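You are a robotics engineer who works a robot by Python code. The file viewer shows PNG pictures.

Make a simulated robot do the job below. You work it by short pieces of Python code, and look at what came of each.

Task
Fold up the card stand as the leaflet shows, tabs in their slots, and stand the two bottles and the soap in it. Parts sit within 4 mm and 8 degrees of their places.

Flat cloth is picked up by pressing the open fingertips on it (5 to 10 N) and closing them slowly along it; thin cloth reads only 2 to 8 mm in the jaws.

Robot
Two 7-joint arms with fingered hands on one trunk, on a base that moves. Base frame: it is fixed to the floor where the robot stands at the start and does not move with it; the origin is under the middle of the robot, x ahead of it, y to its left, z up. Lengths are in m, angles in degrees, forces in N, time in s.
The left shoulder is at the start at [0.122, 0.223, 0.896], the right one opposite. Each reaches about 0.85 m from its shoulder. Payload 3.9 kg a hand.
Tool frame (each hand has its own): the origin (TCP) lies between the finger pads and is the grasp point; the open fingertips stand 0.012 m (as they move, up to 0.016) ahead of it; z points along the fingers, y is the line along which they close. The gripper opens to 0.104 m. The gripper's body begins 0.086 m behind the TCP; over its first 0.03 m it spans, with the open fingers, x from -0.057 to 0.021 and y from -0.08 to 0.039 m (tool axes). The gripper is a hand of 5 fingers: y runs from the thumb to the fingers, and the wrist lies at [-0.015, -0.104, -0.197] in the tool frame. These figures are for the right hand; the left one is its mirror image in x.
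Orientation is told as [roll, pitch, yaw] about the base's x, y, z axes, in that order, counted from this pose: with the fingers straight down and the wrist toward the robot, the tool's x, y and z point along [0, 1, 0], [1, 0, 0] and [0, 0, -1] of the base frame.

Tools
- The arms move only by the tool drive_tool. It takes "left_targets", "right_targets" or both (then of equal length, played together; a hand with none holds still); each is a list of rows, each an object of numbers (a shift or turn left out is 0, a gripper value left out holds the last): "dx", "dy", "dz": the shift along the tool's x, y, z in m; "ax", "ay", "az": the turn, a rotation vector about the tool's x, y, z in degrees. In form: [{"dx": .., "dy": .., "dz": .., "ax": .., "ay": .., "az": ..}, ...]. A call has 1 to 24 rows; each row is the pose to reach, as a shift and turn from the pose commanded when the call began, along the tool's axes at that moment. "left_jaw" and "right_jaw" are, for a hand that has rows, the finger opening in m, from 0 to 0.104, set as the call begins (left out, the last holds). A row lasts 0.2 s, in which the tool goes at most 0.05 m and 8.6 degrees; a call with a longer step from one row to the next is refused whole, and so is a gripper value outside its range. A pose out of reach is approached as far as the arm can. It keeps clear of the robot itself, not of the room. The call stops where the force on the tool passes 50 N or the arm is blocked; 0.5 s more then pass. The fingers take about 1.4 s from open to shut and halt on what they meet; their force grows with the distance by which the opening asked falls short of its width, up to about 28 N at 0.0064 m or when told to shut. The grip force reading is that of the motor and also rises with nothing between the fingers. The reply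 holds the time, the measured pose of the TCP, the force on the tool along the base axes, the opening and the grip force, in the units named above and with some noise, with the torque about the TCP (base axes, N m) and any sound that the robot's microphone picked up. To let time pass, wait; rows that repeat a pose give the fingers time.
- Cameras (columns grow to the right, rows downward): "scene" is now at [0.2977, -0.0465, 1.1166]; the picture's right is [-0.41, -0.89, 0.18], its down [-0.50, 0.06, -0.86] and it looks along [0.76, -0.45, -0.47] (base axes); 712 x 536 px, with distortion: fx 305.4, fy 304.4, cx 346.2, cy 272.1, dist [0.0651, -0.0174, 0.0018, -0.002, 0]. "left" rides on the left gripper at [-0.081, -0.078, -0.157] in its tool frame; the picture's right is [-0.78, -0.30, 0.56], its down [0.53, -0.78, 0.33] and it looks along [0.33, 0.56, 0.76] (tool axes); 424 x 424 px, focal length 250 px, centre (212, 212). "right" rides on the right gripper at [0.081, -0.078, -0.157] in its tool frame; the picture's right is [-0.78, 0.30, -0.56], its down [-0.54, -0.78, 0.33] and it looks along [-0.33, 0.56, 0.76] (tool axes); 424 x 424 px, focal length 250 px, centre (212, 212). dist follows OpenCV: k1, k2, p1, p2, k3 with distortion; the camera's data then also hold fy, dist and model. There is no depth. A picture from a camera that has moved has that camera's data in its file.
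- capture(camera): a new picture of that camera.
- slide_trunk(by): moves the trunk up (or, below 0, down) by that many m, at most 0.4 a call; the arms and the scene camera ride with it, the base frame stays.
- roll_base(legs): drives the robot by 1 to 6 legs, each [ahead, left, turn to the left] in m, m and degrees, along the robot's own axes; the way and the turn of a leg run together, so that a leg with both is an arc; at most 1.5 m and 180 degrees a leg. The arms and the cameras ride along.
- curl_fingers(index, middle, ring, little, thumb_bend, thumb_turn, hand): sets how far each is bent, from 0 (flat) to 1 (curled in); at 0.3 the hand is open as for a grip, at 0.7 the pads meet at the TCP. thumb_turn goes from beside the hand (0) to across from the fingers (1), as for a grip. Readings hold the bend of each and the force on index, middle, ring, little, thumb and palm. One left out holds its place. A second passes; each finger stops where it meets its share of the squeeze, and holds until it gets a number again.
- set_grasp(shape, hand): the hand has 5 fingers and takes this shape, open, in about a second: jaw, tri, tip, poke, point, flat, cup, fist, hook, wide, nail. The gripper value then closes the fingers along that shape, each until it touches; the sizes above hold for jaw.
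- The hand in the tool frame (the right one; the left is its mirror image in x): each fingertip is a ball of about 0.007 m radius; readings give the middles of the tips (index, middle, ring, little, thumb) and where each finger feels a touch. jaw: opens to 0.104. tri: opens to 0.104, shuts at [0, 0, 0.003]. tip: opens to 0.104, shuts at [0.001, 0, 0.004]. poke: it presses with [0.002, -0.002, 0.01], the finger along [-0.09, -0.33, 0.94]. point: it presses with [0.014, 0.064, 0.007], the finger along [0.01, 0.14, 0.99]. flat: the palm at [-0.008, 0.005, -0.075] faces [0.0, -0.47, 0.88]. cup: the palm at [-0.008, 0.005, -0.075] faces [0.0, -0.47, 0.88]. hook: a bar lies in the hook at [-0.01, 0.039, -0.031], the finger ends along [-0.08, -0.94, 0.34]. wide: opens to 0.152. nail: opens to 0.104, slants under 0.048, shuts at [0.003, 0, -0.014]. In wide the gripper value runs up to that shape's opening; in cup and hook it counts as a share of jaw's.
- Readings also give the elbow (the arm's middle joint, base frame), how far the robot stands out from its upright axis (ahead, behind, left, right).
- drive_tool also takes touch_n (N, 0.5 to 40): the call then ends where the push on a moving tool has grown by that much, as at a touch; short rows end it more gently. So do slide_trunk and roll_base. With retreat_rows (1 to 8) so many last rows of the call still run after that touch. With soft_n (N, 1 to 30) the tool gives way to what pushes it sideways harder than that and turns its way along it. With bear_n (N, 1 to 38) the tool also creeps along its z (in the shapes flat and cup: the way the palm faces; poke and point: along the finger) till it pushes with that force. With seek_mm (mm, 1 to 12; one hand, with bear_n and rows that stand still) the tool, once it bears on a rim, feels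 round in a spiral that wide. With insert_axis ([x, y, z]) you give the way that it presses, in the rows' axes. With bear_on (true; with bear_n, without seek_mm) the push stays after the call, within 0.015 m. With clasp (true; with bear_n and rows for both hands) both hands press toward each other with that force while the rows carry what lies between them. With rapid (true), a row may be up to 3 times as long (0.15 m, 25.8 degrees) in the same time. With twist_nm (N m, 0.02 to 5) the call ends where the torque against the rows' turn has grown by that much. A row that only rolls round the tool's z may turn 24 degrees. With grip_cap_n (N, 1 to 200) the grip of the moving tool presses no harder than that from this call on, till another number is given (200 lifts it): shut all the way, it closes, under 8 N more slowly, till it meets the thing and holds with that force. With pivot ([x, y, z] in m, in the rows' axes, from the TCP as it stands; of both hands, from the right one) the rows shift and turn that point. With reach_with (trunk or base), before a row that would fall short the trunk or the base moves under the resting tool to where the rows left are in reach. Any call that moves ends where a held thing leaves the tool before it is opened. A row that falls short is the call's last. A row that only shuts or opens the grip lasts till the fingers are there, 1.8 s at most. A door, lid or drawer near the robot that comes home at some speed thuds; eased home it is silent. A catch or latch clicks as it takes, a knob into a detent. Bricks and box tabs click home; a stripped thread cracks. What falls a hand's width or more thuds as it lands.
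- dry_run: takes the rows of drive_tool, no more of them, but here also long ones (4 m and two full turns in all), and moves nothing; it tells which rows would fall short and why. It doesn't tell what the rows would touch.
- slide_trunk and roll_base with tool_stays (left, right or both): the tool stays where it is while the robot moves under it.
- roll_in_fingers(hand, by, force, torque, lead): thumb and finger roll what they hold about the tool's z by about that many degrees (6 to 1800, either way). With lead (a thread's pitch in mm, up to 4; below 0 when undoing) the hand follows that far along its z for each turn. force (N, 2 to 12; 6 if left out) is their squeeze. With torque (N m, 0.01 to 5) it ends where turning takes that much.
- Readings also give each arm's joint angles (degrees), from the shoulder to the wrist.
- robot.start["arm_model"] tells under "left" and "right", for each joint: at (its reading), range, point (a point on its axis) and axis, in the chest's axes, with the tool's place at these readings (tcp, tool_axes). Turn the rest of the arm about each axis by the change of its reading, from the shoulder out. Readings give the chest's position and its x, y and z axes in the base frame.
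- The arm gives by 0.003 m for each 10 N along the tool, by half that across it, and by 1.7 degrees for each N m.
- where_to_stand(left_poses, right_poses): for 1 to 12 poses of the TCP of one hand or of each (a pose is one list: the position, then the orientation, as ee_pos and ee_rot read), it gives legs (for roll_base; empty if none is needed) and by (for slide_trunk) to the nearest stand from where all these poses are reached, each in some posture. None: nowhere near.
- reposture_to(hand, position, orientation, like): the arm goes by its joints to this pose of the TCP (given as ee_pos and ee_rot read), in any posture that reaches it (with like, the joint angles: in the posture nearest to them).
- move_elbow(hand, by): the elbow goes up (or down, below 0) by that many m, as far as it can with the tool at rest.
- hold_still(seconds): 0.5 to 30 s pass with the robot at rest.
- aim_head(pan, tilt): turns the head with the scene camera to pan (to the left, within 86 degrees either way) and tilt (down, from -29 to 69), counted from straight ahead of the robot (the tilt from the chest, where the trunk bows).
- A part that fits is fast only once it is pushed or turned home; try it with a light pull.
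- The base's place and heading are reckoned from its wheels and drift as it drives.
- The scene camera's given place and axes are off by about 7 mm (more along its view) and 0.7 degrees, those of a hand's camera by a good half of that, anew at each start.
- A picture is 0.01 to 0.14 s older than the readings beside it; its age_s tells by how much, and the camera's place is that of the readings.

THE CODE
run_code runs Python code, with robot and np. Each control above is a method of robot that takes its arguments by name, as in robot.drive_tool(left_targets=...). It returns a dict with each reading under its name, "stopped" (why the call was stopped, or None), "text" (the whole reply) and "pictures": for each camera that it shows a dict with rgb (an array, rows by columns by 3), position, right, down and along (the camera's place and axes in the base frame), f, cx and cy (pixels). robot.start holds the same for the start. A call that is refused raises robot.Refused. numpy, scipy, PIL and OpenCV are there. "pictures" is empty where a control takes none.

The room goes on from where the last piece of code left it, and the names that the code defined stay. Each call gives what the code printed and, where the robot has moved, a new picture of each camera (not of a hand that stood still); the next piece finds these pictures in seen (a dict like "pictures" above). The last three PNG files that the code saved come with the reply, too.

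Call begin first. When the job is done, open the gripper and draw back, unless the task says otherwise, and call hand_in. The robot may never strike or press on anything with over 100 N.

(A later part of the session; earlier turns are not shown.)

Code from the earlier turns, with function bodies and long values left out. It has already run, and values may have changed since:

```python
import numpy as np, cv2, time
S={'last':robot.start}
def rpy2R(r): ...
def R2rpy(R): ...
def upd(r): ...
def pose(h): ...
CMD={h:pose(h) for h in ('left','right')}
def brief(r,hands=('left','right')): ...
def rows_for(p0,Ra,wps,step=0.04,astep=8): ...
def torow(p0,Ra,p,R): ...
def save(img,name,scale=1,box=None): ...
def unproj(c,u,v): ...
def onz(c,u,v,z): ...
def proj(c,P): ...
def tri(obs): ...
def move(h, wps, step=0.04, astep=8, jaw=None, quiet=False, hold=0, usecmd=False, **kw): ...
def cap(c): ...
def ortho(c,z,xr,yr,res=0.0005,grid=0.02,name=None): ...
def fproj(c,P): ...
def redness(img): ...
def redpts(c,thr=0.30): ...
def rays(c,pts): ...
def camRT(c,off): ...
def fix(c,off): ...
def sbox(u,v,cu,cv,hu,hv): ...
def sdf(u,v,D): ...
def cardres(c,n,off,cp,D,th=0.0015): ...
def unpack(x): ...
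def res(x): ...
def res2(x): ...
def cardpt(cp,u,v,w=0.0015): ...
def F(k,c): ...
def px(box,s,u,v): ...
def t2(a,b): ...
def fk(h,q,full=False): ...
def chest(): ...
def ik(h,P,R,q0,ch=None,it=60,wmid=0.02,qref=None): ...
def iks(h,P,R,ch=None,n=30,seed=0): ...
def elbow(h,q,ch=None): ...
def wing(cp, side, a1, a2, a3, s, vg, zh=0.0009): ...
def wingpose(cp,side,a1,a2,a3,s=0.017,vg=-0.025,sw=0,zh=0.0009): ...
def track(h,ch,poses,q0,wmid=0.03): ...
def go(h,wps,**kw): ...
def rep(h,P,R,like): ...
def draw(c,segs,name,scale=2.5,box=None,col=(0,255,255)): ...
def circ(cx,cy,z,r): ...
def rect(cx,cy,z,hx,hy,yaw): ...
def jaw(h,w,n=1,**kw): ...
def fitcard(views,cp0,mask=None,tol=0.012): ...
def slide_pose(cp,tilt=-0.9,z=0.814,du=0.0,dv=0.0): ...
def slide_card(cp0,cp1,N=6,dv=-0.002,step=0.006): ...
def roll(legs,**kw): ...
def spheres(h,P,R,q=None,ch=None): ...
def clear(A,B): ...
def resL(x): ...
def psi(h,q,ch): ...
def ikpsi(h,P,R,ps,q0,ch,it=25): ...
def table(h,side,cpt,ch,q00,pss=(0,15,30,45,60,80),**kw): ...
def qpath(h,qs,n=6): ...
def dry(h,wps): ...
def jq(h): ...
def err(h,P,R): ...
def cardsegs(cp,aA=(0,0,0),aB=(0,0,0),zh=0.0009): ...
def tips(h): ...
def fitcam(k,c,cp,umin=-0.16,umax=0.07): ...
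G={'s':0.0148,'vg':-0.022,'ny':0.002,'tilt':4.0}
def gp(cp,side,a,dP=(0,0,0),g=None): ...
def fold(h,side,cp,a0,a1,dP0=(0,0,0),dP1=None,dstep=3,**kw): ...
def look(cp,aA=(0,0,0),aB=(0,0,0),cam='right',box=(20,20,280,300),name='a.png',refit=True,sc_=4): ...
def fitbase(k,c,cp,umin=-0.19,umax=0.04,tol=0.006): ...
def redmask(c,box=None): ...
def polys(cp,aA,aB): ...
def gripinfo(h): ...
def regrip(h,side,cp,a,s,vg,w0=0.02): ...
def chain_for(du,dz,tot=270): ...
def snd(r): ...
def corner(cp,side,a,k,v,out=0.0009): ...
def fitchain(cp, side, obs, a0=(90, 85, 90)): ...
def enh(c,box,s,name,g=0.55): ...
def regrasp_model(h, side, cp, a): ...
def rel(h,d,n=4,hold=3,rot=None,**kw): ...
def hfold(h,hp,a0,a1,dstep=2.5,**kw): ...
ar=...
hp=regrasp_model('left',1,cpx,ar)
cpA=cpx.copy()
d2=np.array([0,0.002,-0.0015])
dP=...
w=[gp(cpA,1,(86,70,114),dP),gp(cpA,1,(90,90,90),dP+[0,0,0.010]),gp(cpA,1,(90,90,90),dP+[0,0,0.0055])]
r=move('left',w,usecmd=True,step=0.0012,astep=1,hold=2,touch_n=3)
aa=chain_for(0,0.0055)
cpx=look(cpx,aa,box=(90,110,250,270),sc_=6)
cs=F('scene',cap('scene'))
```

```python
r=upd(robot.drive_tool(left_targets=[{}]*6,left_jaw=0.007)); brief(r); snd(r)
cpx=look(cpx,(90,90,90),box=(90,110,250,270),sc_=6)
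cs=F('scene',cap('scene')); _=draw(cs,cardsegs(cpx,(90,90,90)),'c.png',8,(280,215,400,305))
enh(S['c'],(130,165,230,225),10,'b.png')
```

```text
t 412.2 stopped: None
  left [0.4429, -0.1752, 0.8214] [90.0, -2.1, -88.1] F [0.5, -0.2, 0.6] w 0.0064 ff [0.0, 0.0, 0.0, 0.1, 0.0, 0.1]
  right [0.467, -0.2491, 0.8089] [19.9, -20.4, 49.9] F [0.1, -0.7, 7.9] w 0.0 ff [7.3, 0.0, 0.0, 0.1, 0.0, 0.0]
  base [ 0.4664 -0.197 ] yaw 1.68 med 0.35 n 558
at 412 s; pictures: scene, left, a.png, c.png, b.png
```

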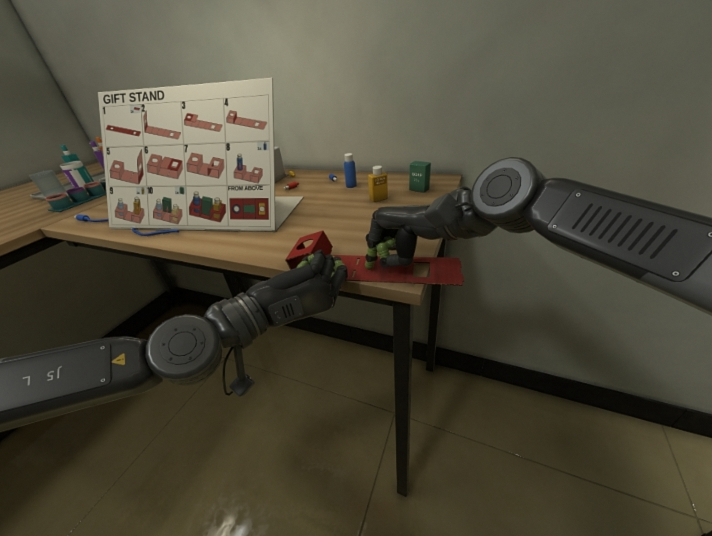

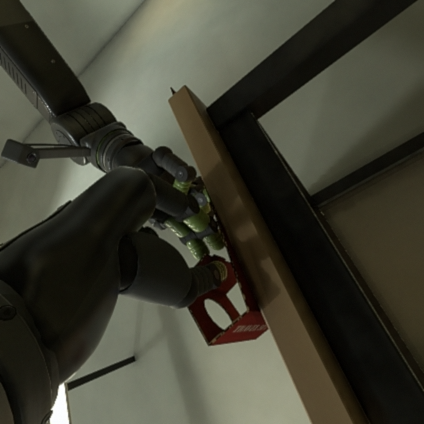

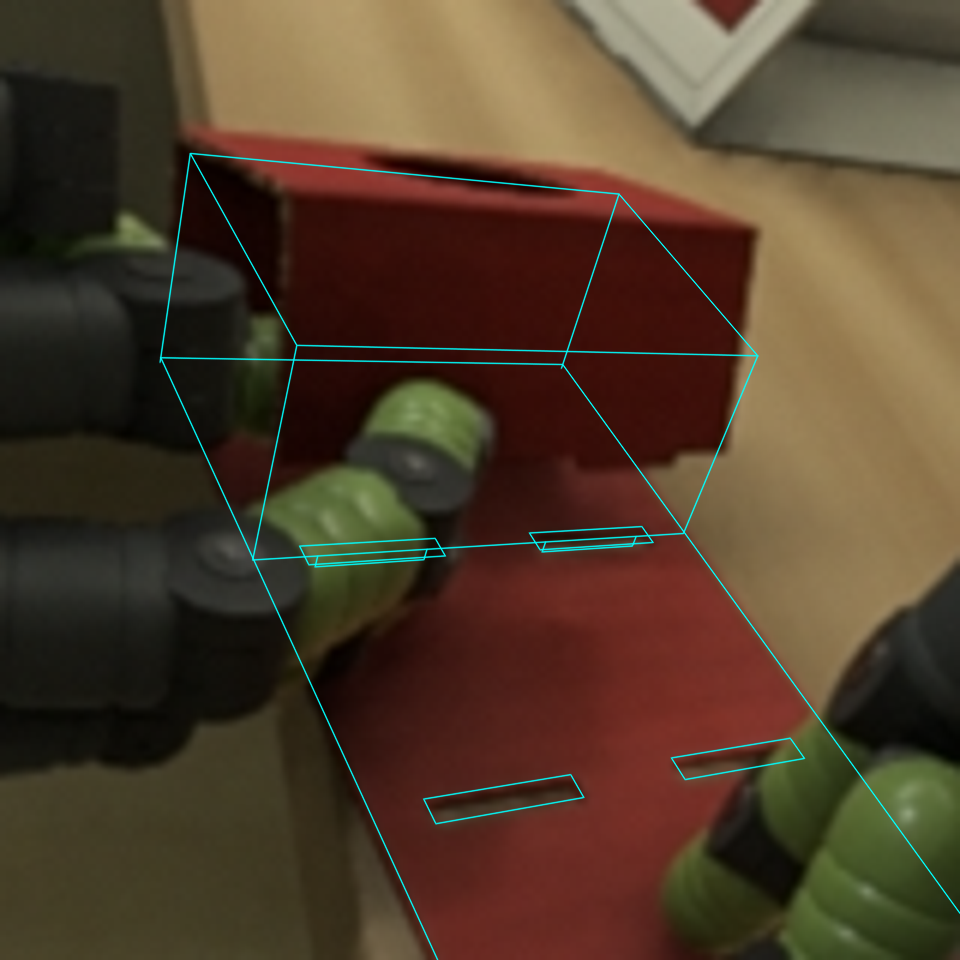

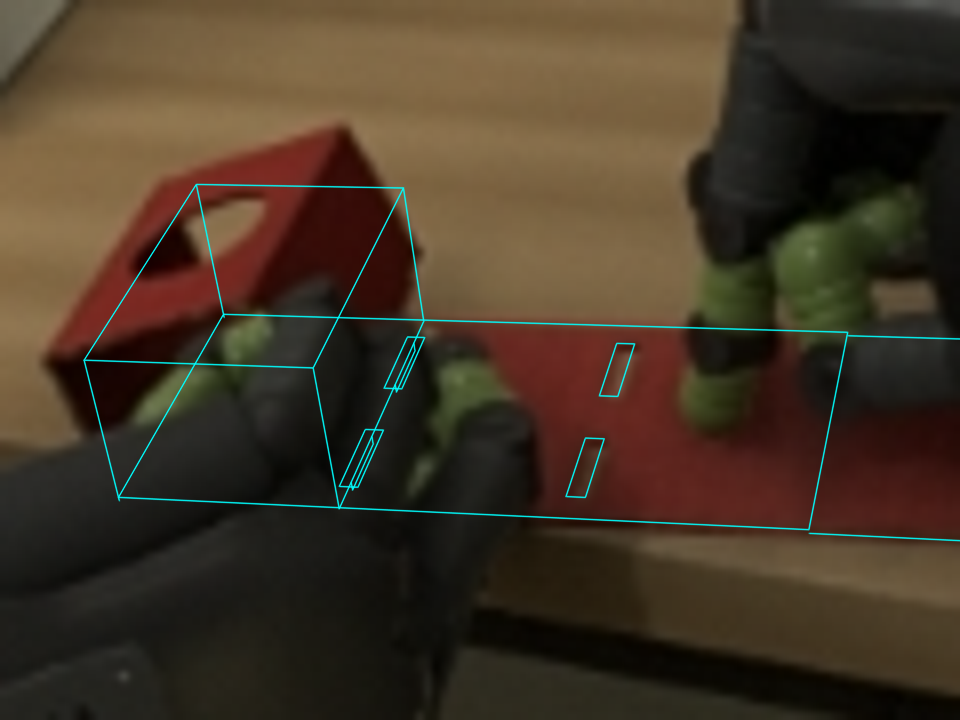

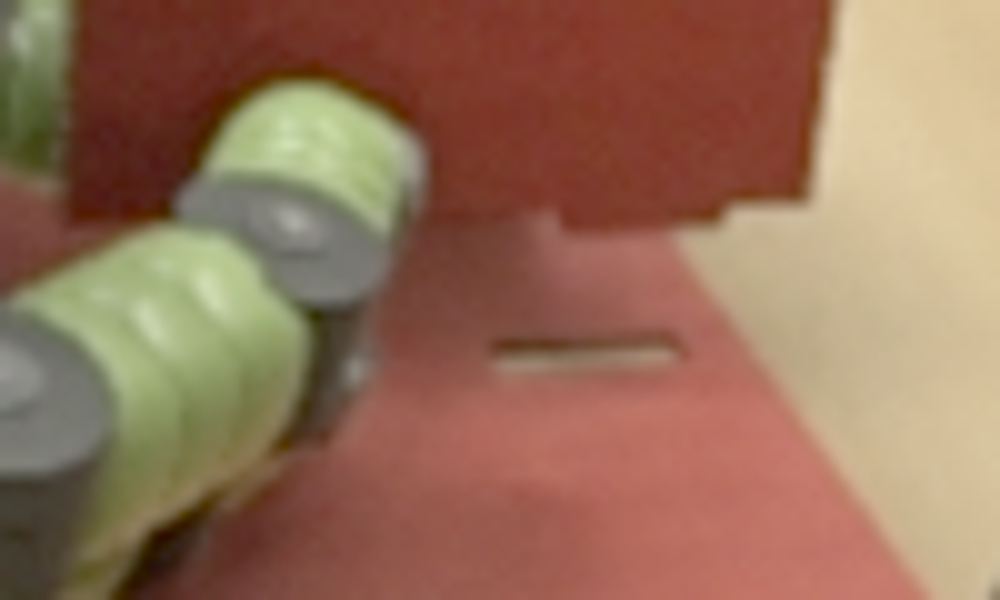

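```python
r=upd(robot.drive_tool(left_targets=[{}]*3,left_jaw=0.025)); 
cpx=look(cpx,(78,83,88),box=(90,110,250,270),sc_=6)
cs=F('scene',cap('scene')); _=draw(cs,cardsegs(cpx,(78,83,88)),'c.png',8,(270,205,390,305))
```

```text
base [ 0.4664 -0.1971] yaw 1.63 med 0.32 n 556
at 413 s; pictures: scene, left, a.png, c.png
```

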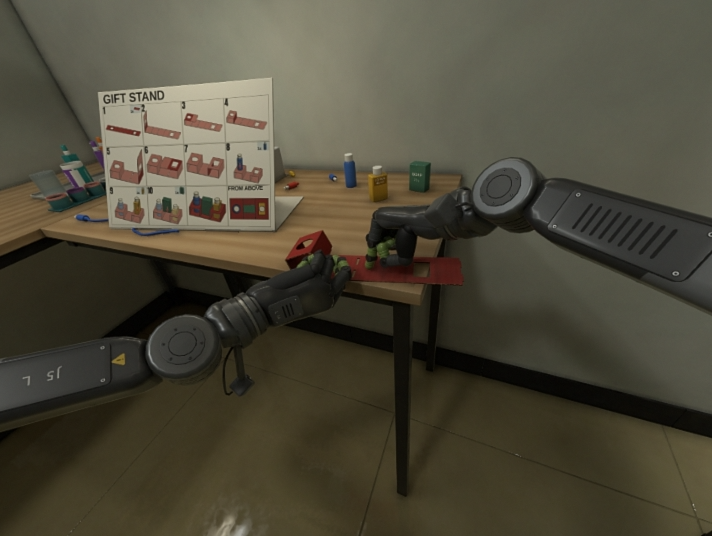

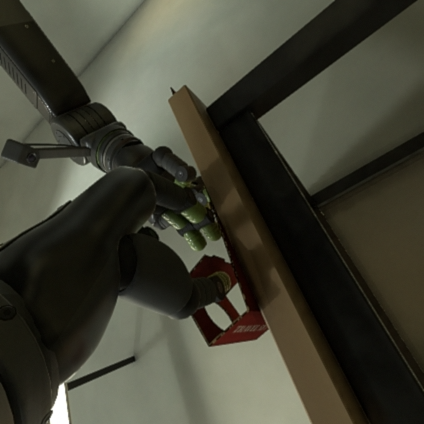

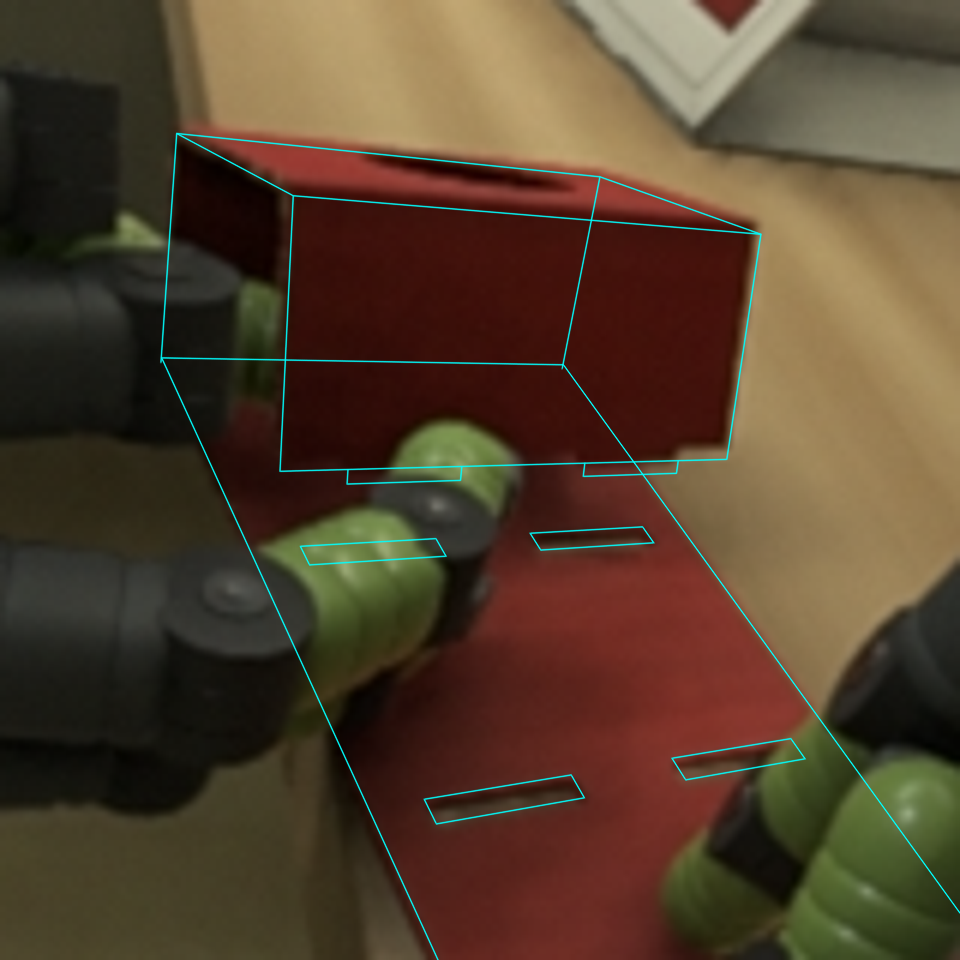

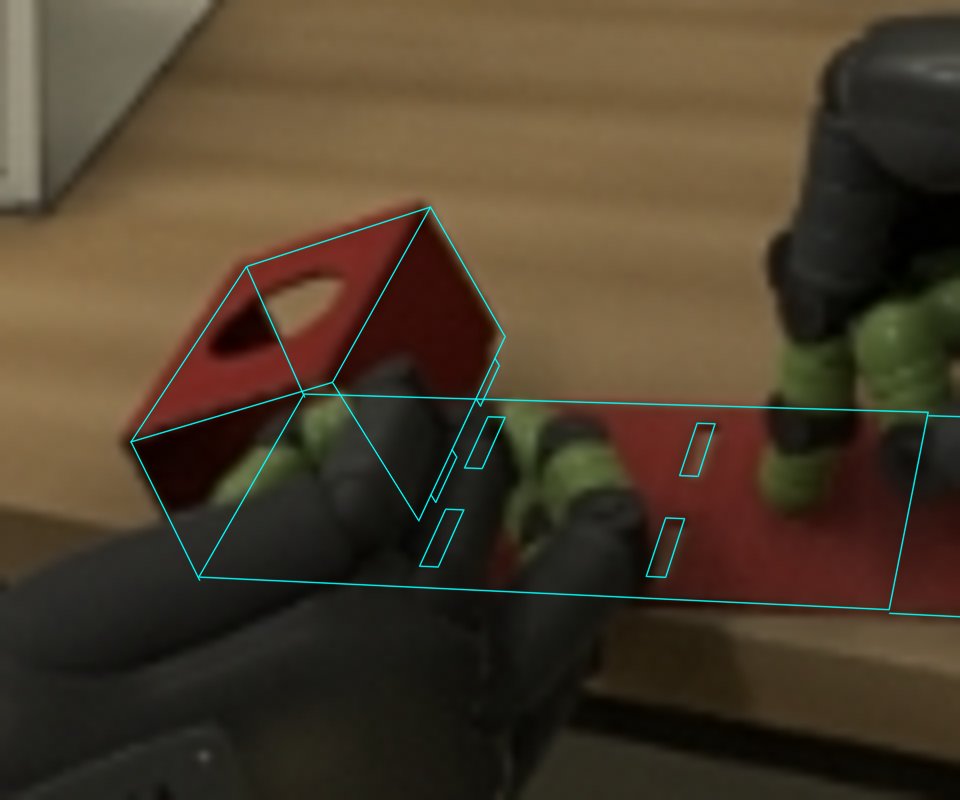

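```python
ar=fitchain(cpx,1,[(S['c'],(90,110),6,[(1,1,598,170),(2,1,755,222),(3,1,724,446),(1,-1,180,122),(2,-1,286,182)]),(cs,(270,205),8,[(1,1,241,262),(2,1,424,199),(3,1,499,335),(1,-1,120,440)])])
cpA=cpx.copy()
G.update(s=0.0115,vg=-0.025,tilt=1.0,ny=0.0)
P,R=gp(cpA,1,ar); P=P+[0,0.001,0]
r=move('left',[(P,R)],step=0.003,astep=2,hold=2,touch_n=4); print(err('left',P,R))
_=look(cpx,ar,box=(90,110,250,270),sc_=5,name='b.png')
r=upd(robot.drive_tool(left_targets=[{}]*3,left_jaw=0.012))
r=upd(robot.drive_tool(left_targets=[{}]*4,left_jaw=0.0,grip_cap_n=14)); brief(r); gripinfo('left')
w=[gp(cpA,1,(90,90,90),(0,0.002,0.010)),gp(cpA,1,(90,90,90),(0,0.002,0.006))]
r=move('left',w,usecmd=True,step=0.001,astep=1.5,hold=2,touch_n=4); print(err('left',*w[-1])); snd(r)
aa=chain_for(0,0.006)
cpx=look(cpA,aa,box=(90,110,250,270),sc_=6)
cs=F('scene',cap('scene')); _=draw(cs,cardsegs(cpx,aa),'c.png',8,(280,215,400,305))
```

```text
angles [75.6 84.5 90.5] sum 250.6 rms px 0.50 edge u 0.0240 z 0.0186 [ 0.2416 -0.1463]
t 416.2 stopped: None
  left [0.4408, -0.1621, 0.8408] [90.1, -20.5, -88.2] F [-0.1, 0.2, -0.5] w 0.0236 ff [0.0, 0.0, 0.0, 0.0, 0.0, 0.0]
(array([0.3, 3.1, 0.5]), array([-0.1, -0.1,  0.2]))
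  base [ 0.4663 -0.197 ] yaw 1.67 med 0.31 n 603
t 419.2 stopped: None
  left [0.441, -0.1623, 0.8407] [90.1, -20.5, -88.2] F [0.9, -0.6, -0.5] w 0.0 ff [6.9, 5.2, 0.1, 0.0, 12.3, 0.0]
  right [0.467, -0.2491, 0.8089] [19.9, -20.4, 49.9] F [1.0, 0.5, 7.9] w 0.0 ff [7.5, 0.0, 0.1, 0.1, 0.0, 0.0]
tips [[-0.009, 0.0051, 0.0047], [0.0093, 0.0059, 0.0033], [0.0009, -0.0063, 0.0033]] tilt 2.5 ny 0.0004
t 423.3 stopped: None
  left [0.44, -0.1696, 0.831] [90.2, -1.0, -88.4] F [-0.3, 1.4, -0.4] w 0.0 ff [7.7, 5.2, 0.1, 0.1, 13.0, 0.1]
(array([-0.8,  2.3,  0.5]), array([ 0. , -0.2, -0. ]))
  base [ 0.4656 -0.1969] yaw 2.25 med 0.35 n 604
at 423 s; pictures: scene, left, b.png, a.png, c.png
```

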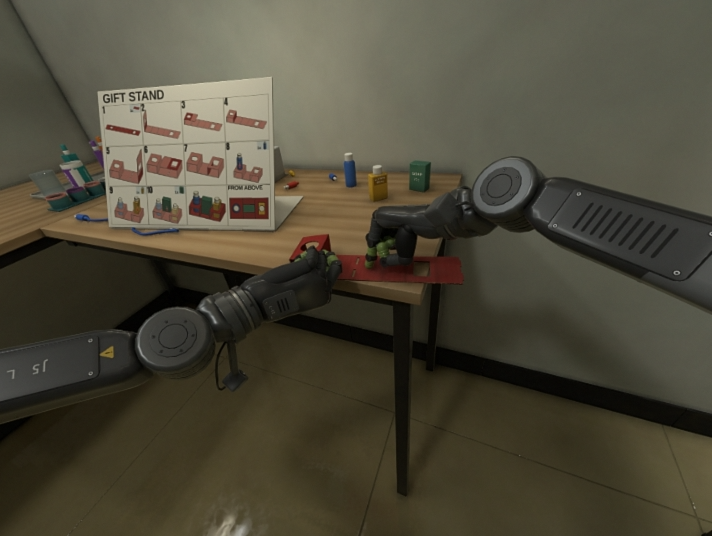

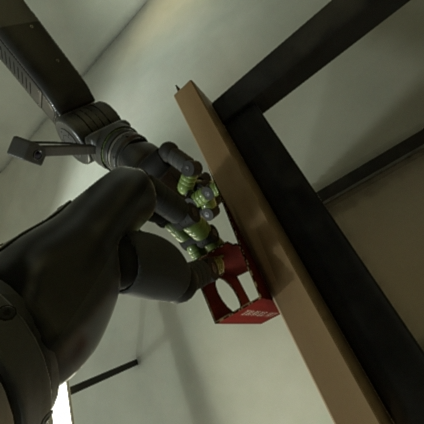

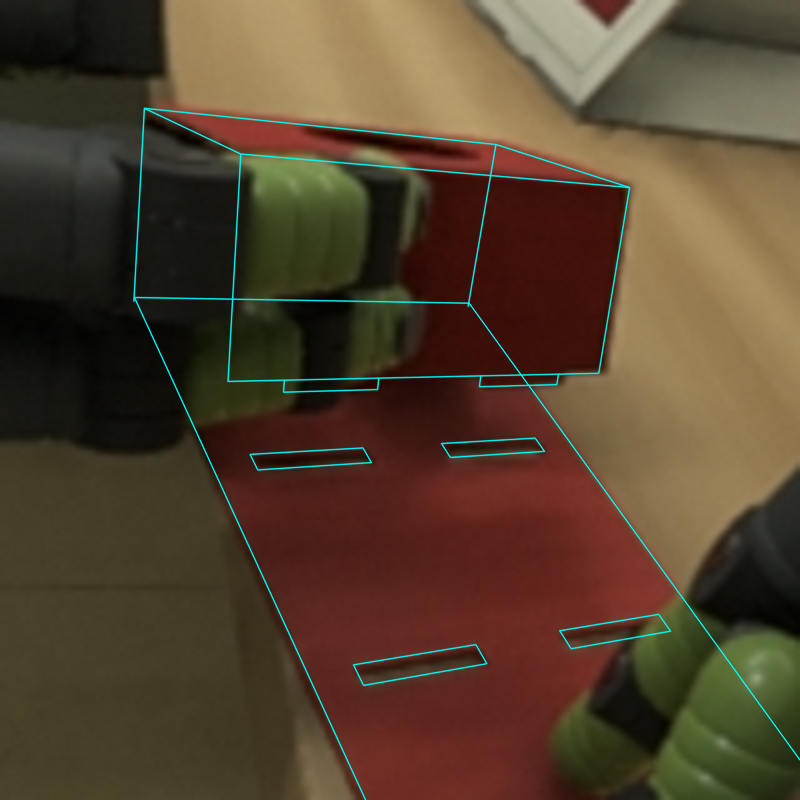

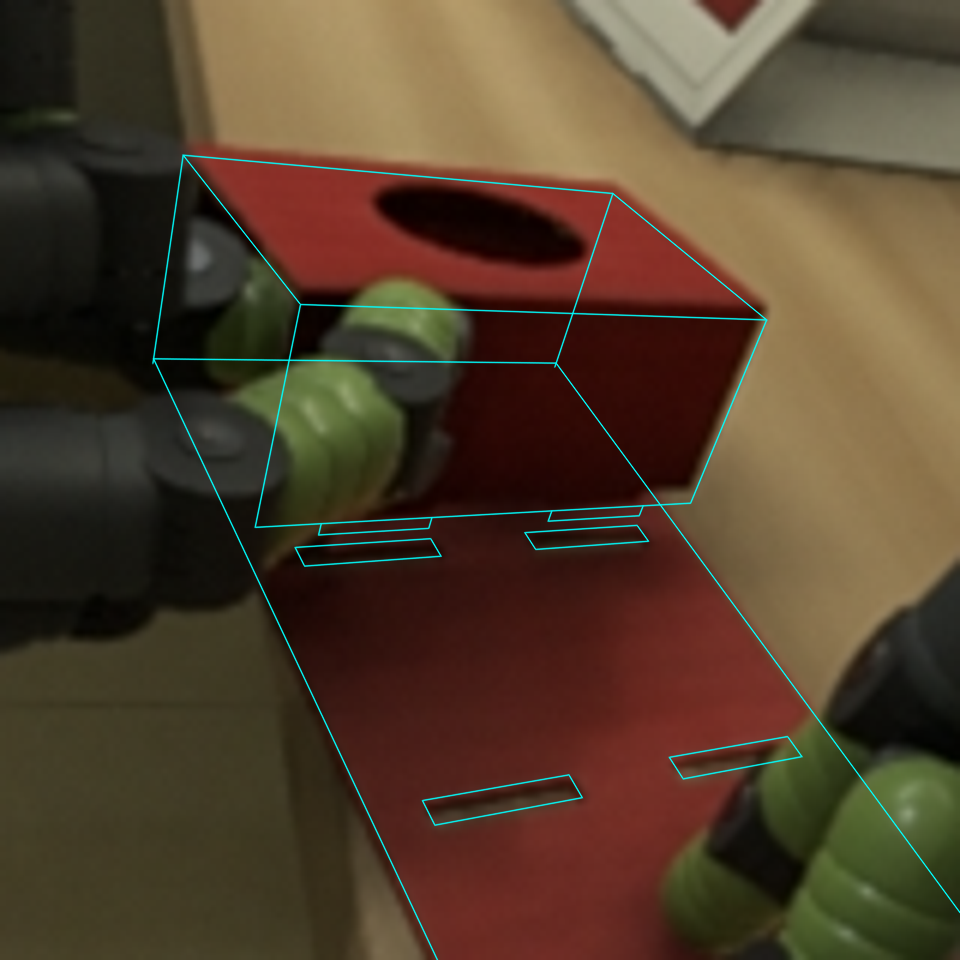

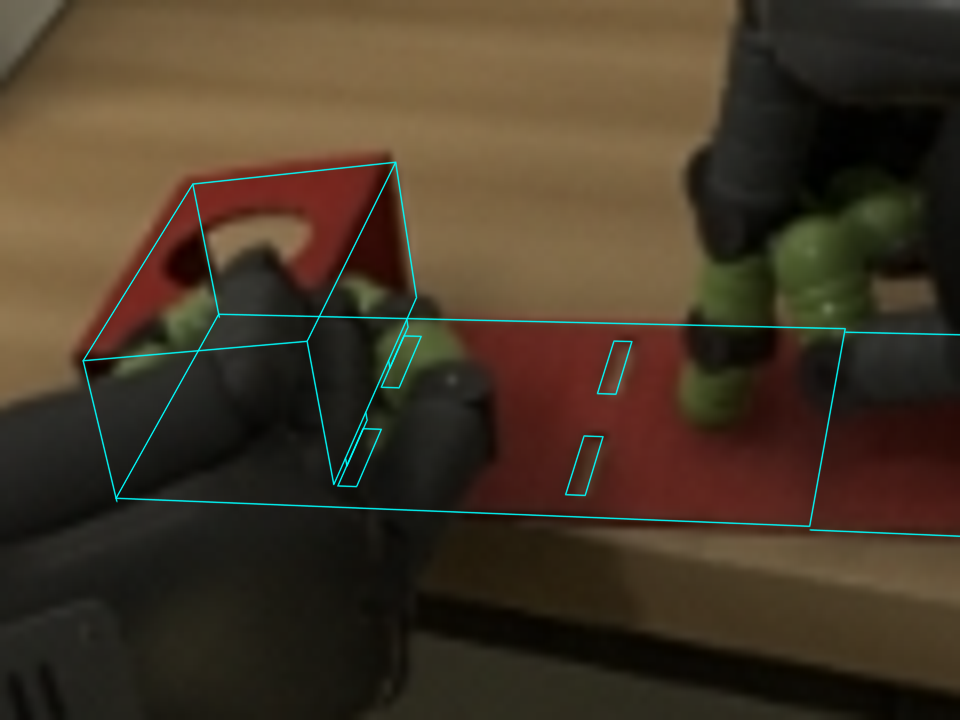

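```python
ar=fitchain(cpx,1,[(S['c'],(90,110),6,[(1,1,613,182),(2,1,767,304),(3,1,689,487),(1,-1,187,142),(2,-1,301,288)]),(cs,(280,215),8,[(1,1,185,177),(2,1,391,151),(3,1,412,290),(1,-1,73,357)])])
hp=regrasp_model('left',1,cpx,ar)
w=[hp((90,90,90),(0,0,0.006)),hp((90,90,90),(0,0,0.0035))]
print(w[-1][0]-CMD['left'][0])
r=move('left',w,usecmd=True,step=0.0008,astep=1,hold=2,touch_n=3); print(err('left',*w[-1])); snd(r)
aa=chain_for(0,0.0035)
cpx=look(cpx,aa,box=(90,110,250,270),sc_=6)
cs=F('scene',cap('scene')); _=draw(cs,cardsegs(cpx,aa),'c.png',8,(280,215,400,305))
enh(S['c'],(130,165,230,225),10,'b.png')
```

```text
angles [ 89.   82.1 101.2] sum 272.3 rms px 0.39 edge u 0.0264 z 0.0089 [ 0.1042 -0.2043]
hand in wall frame (s,n,v) [ 0.0129  0.0003 -0.0239]
[ 0.0001 -0.0017 -0.0039]
t 425.3 stopped: None
  left [0.4394, -0.1713, 0.8272] [90.0, -3.0, -88.2] F [0.7, 0.0, 0.1] w 0.0 ff [7.6, 5.4, 0.0, 0.0, 13.1, 0.0]
(array([-1.4,  2.3,  0.6]), array([0.3, 0. , 0.2]))
  base [ 0.4655 -0.1968] yaw 2.36 med 0.37 n 609
at 425 s; pictures: scene, left, a.png, c.png, b.png
```

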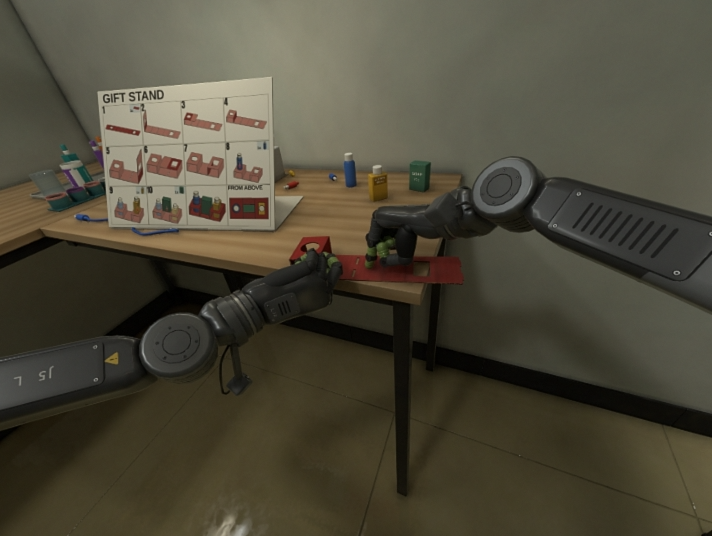

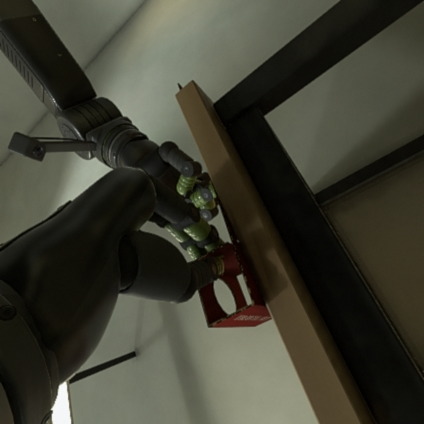

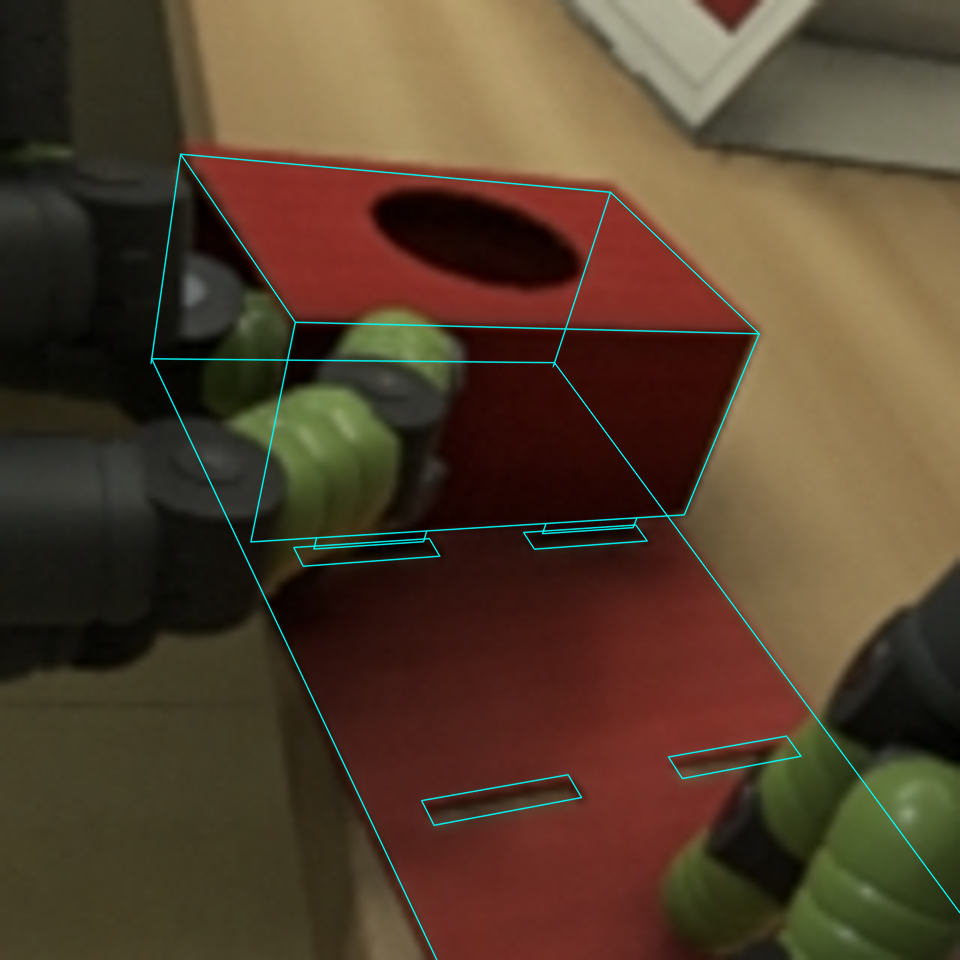

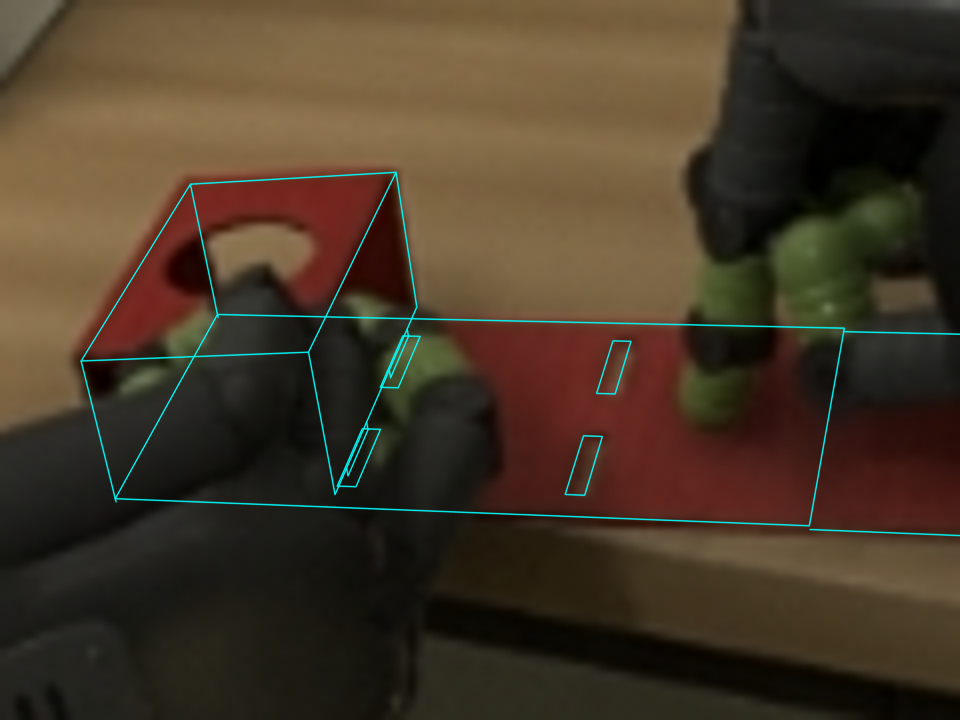

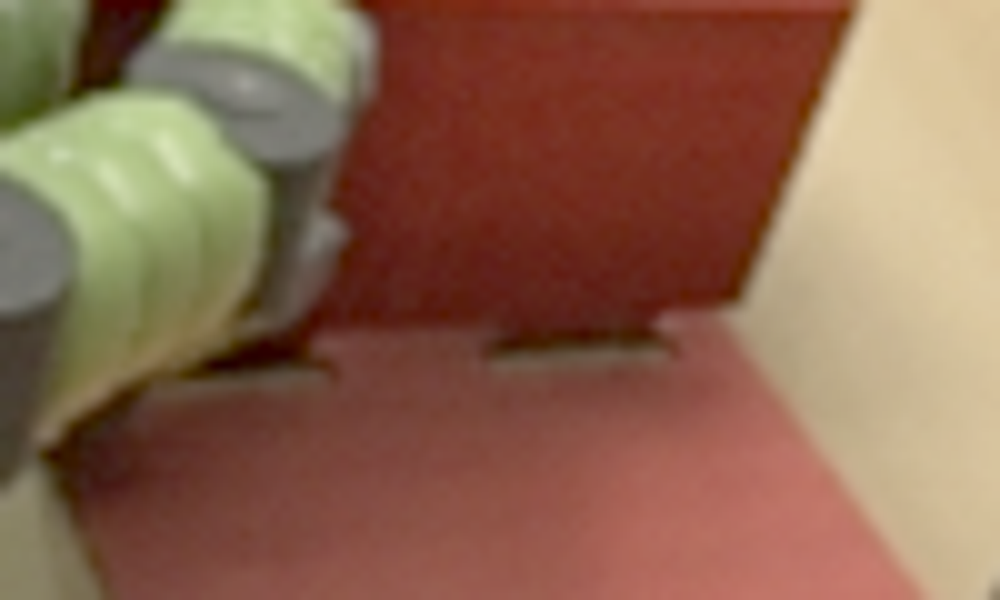

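```python
P,R=CMD['left']
r=move('left',[(P+[0,-0.0014,-0.0003],R),(P+[0,-0.0014,-0.0033],R)],usecmd=True,step=0.0005,touch_n=3,hold=2); snd(r)
cpx=look(cpx,(90,90,90),box=(90,110,250,270),sc_=6)
cs=F('scene',cap('scene')); _=draw(cs,cardsegs(cpx,(90,90,90)),'c.png',8,(280,215,400,305))
enh(S['c'],(130,165,230,225),10,'b.png')
```

```text
t 428.6 stopped: stopped in row 12 (left hand): the force on the tool changed by as much as was asked; the commanded pose now lies on the row's line, as far along as the tool got
  left [0.4399, -0.173, 0.8251] [90.2, -3.0, -88.1] F [-1.2, 1.0, 2.4] w 0.0 ff [7.6, 4.6, 0.1, 0.1, 13.0, 0.0]
   | heard click, click
  base [ 0.4649 -0.1969] yaw 2.39 med 0.42 n 531
at 429 s; pictures: scene, a.png, c.png, b.png
```

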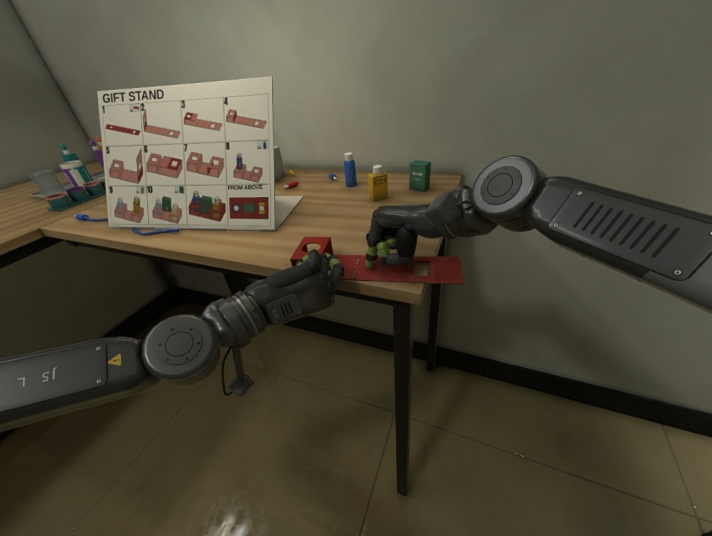

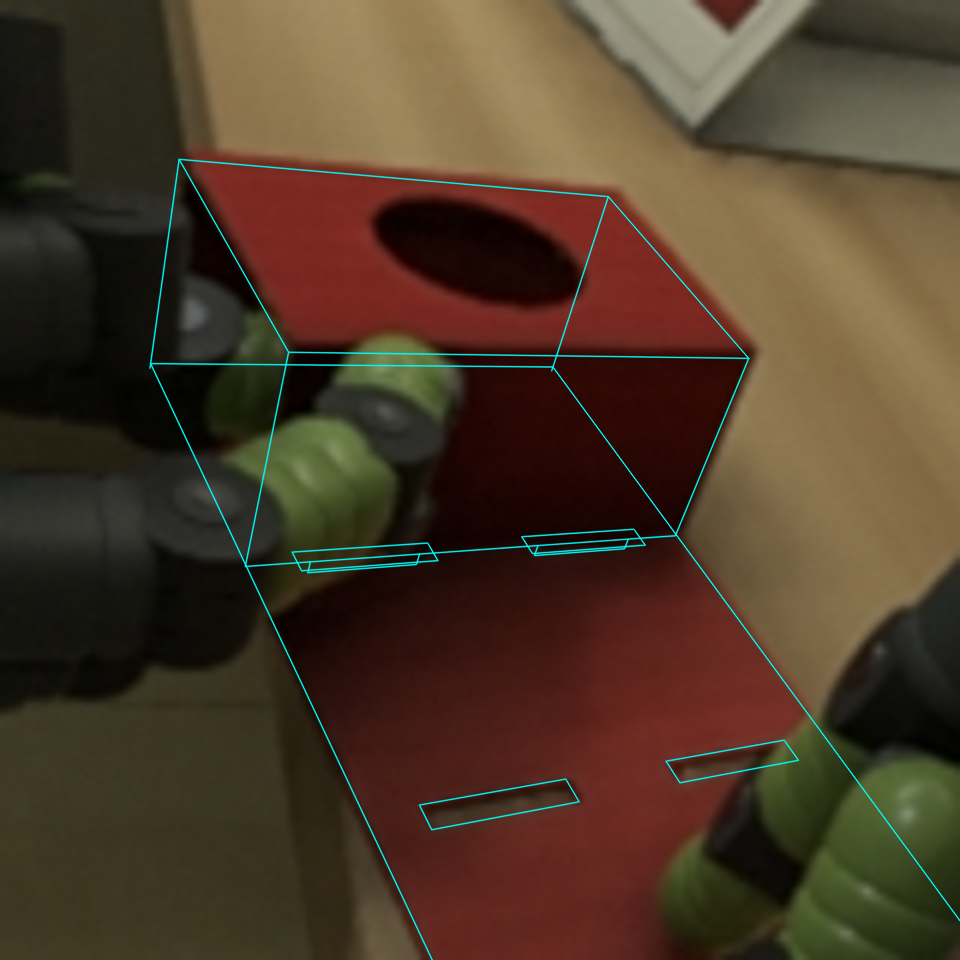

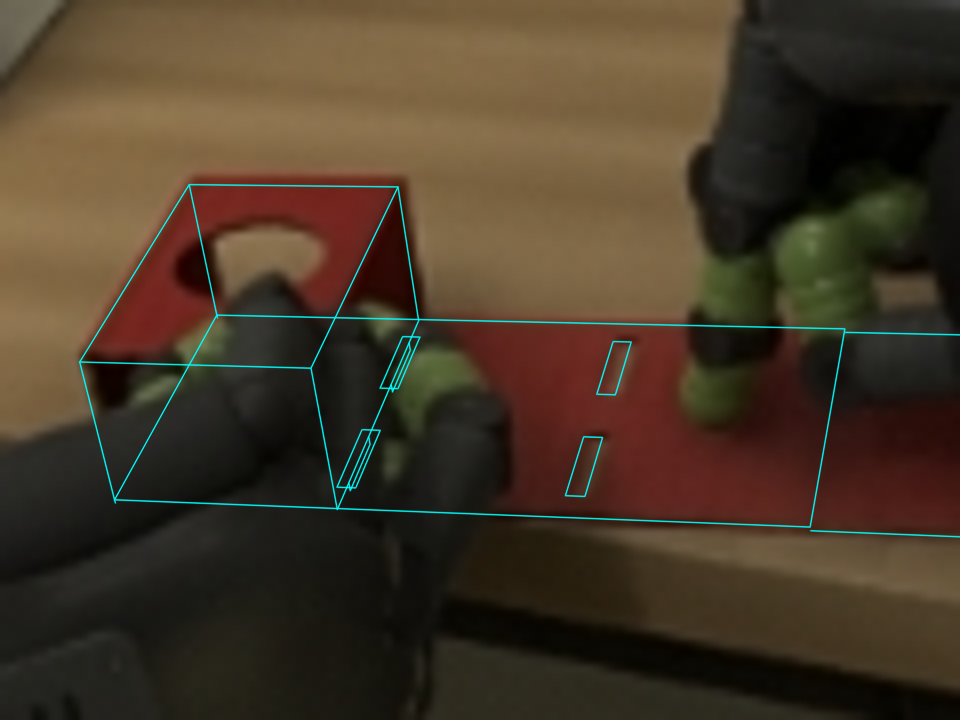

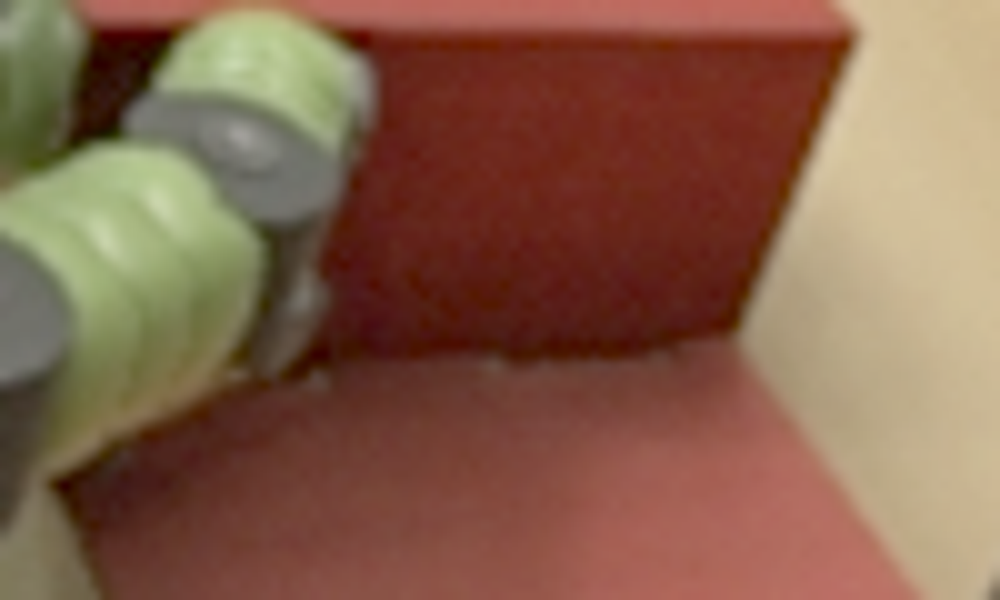

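```python
r=rel('left',[0,0.0,-0.0012],n=3,hold=2,touch_n=4); snd(r)
r=upd(robot.drive_tool(left_targets=[{}]*4,left_jaw=0.010)); brief(r); snd(r)
print(pose('left')[0])
r=rel('left',[-0.02,-0.0007,-0.001],n=6,hold=0,touch_n=3); snd(r)
r=rel('left',[-0.04,0,0.0],n=4,hold=1); snd(r)
cpx=look(cpx,(90,90,90),box=(90,110,250,270),sc_=6)
cs=F('scene',cap('scene')); _=draw(cs,cardsegs(cpx,(90,90,90)),'c.png',8,(280,215,400,305))
enh(S['c'],(120,165,230,225),9,'b.png')
```

```text
t 429.7 stopped: None
  left [0.4399, -0.173, 0.8252] [90.2, -3.0, -88.1] F [-0.8, 0.6, 3.3] w 0.0 ff [7.8, 4.8, 0.0, 0.0, 13.3, 0.0]
   mean [-0.5, 0.7, 2.66]
t 431.5 stopped: None
  left [0.4396, -0.1718, 0.824] [89.9, -3.1, -88.1] F [0.1, 0.6, 0.3] w 0.0095 ff [0.0, 0.1, 0.0, 0.0, 0.0, 0.0]
  right [0.4674, -0.2495, 0.8094] [19.9, -20.4, 49.9] F [0.6, -0.3, 3.0] w 0.0 ff [2.4, 0.0, 0.1, 0.0, 0.0, 0.0]
[ 0.4396 -0.1718  0.824 ]
t 433.2 stopped: None
  left [0.4204, -0.1744, 0.8226] [89.9, -3.1, -88.1] F [0.0, 0.1, 0.5] w 0.0092 ff [0.0, 0.0, 0.0, 0.0, 0.0, 0.0]
   mean None
t 434.5 stopped: None
  left [0.3809, -0.1739, 0.822] [89.9, -3.1, -88.1] F [0.6, -0.7, 0.1] w 0.0092 ff [0.1, 0.0, 0.0, 0.0, 0.1, 0.0]
   mean None
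  base [ 0.4649 -0.197 ] yaw 2.31 med 0.37 n 621
at 435 s; pictures: scene, left, a.png, c.png, b.png
```

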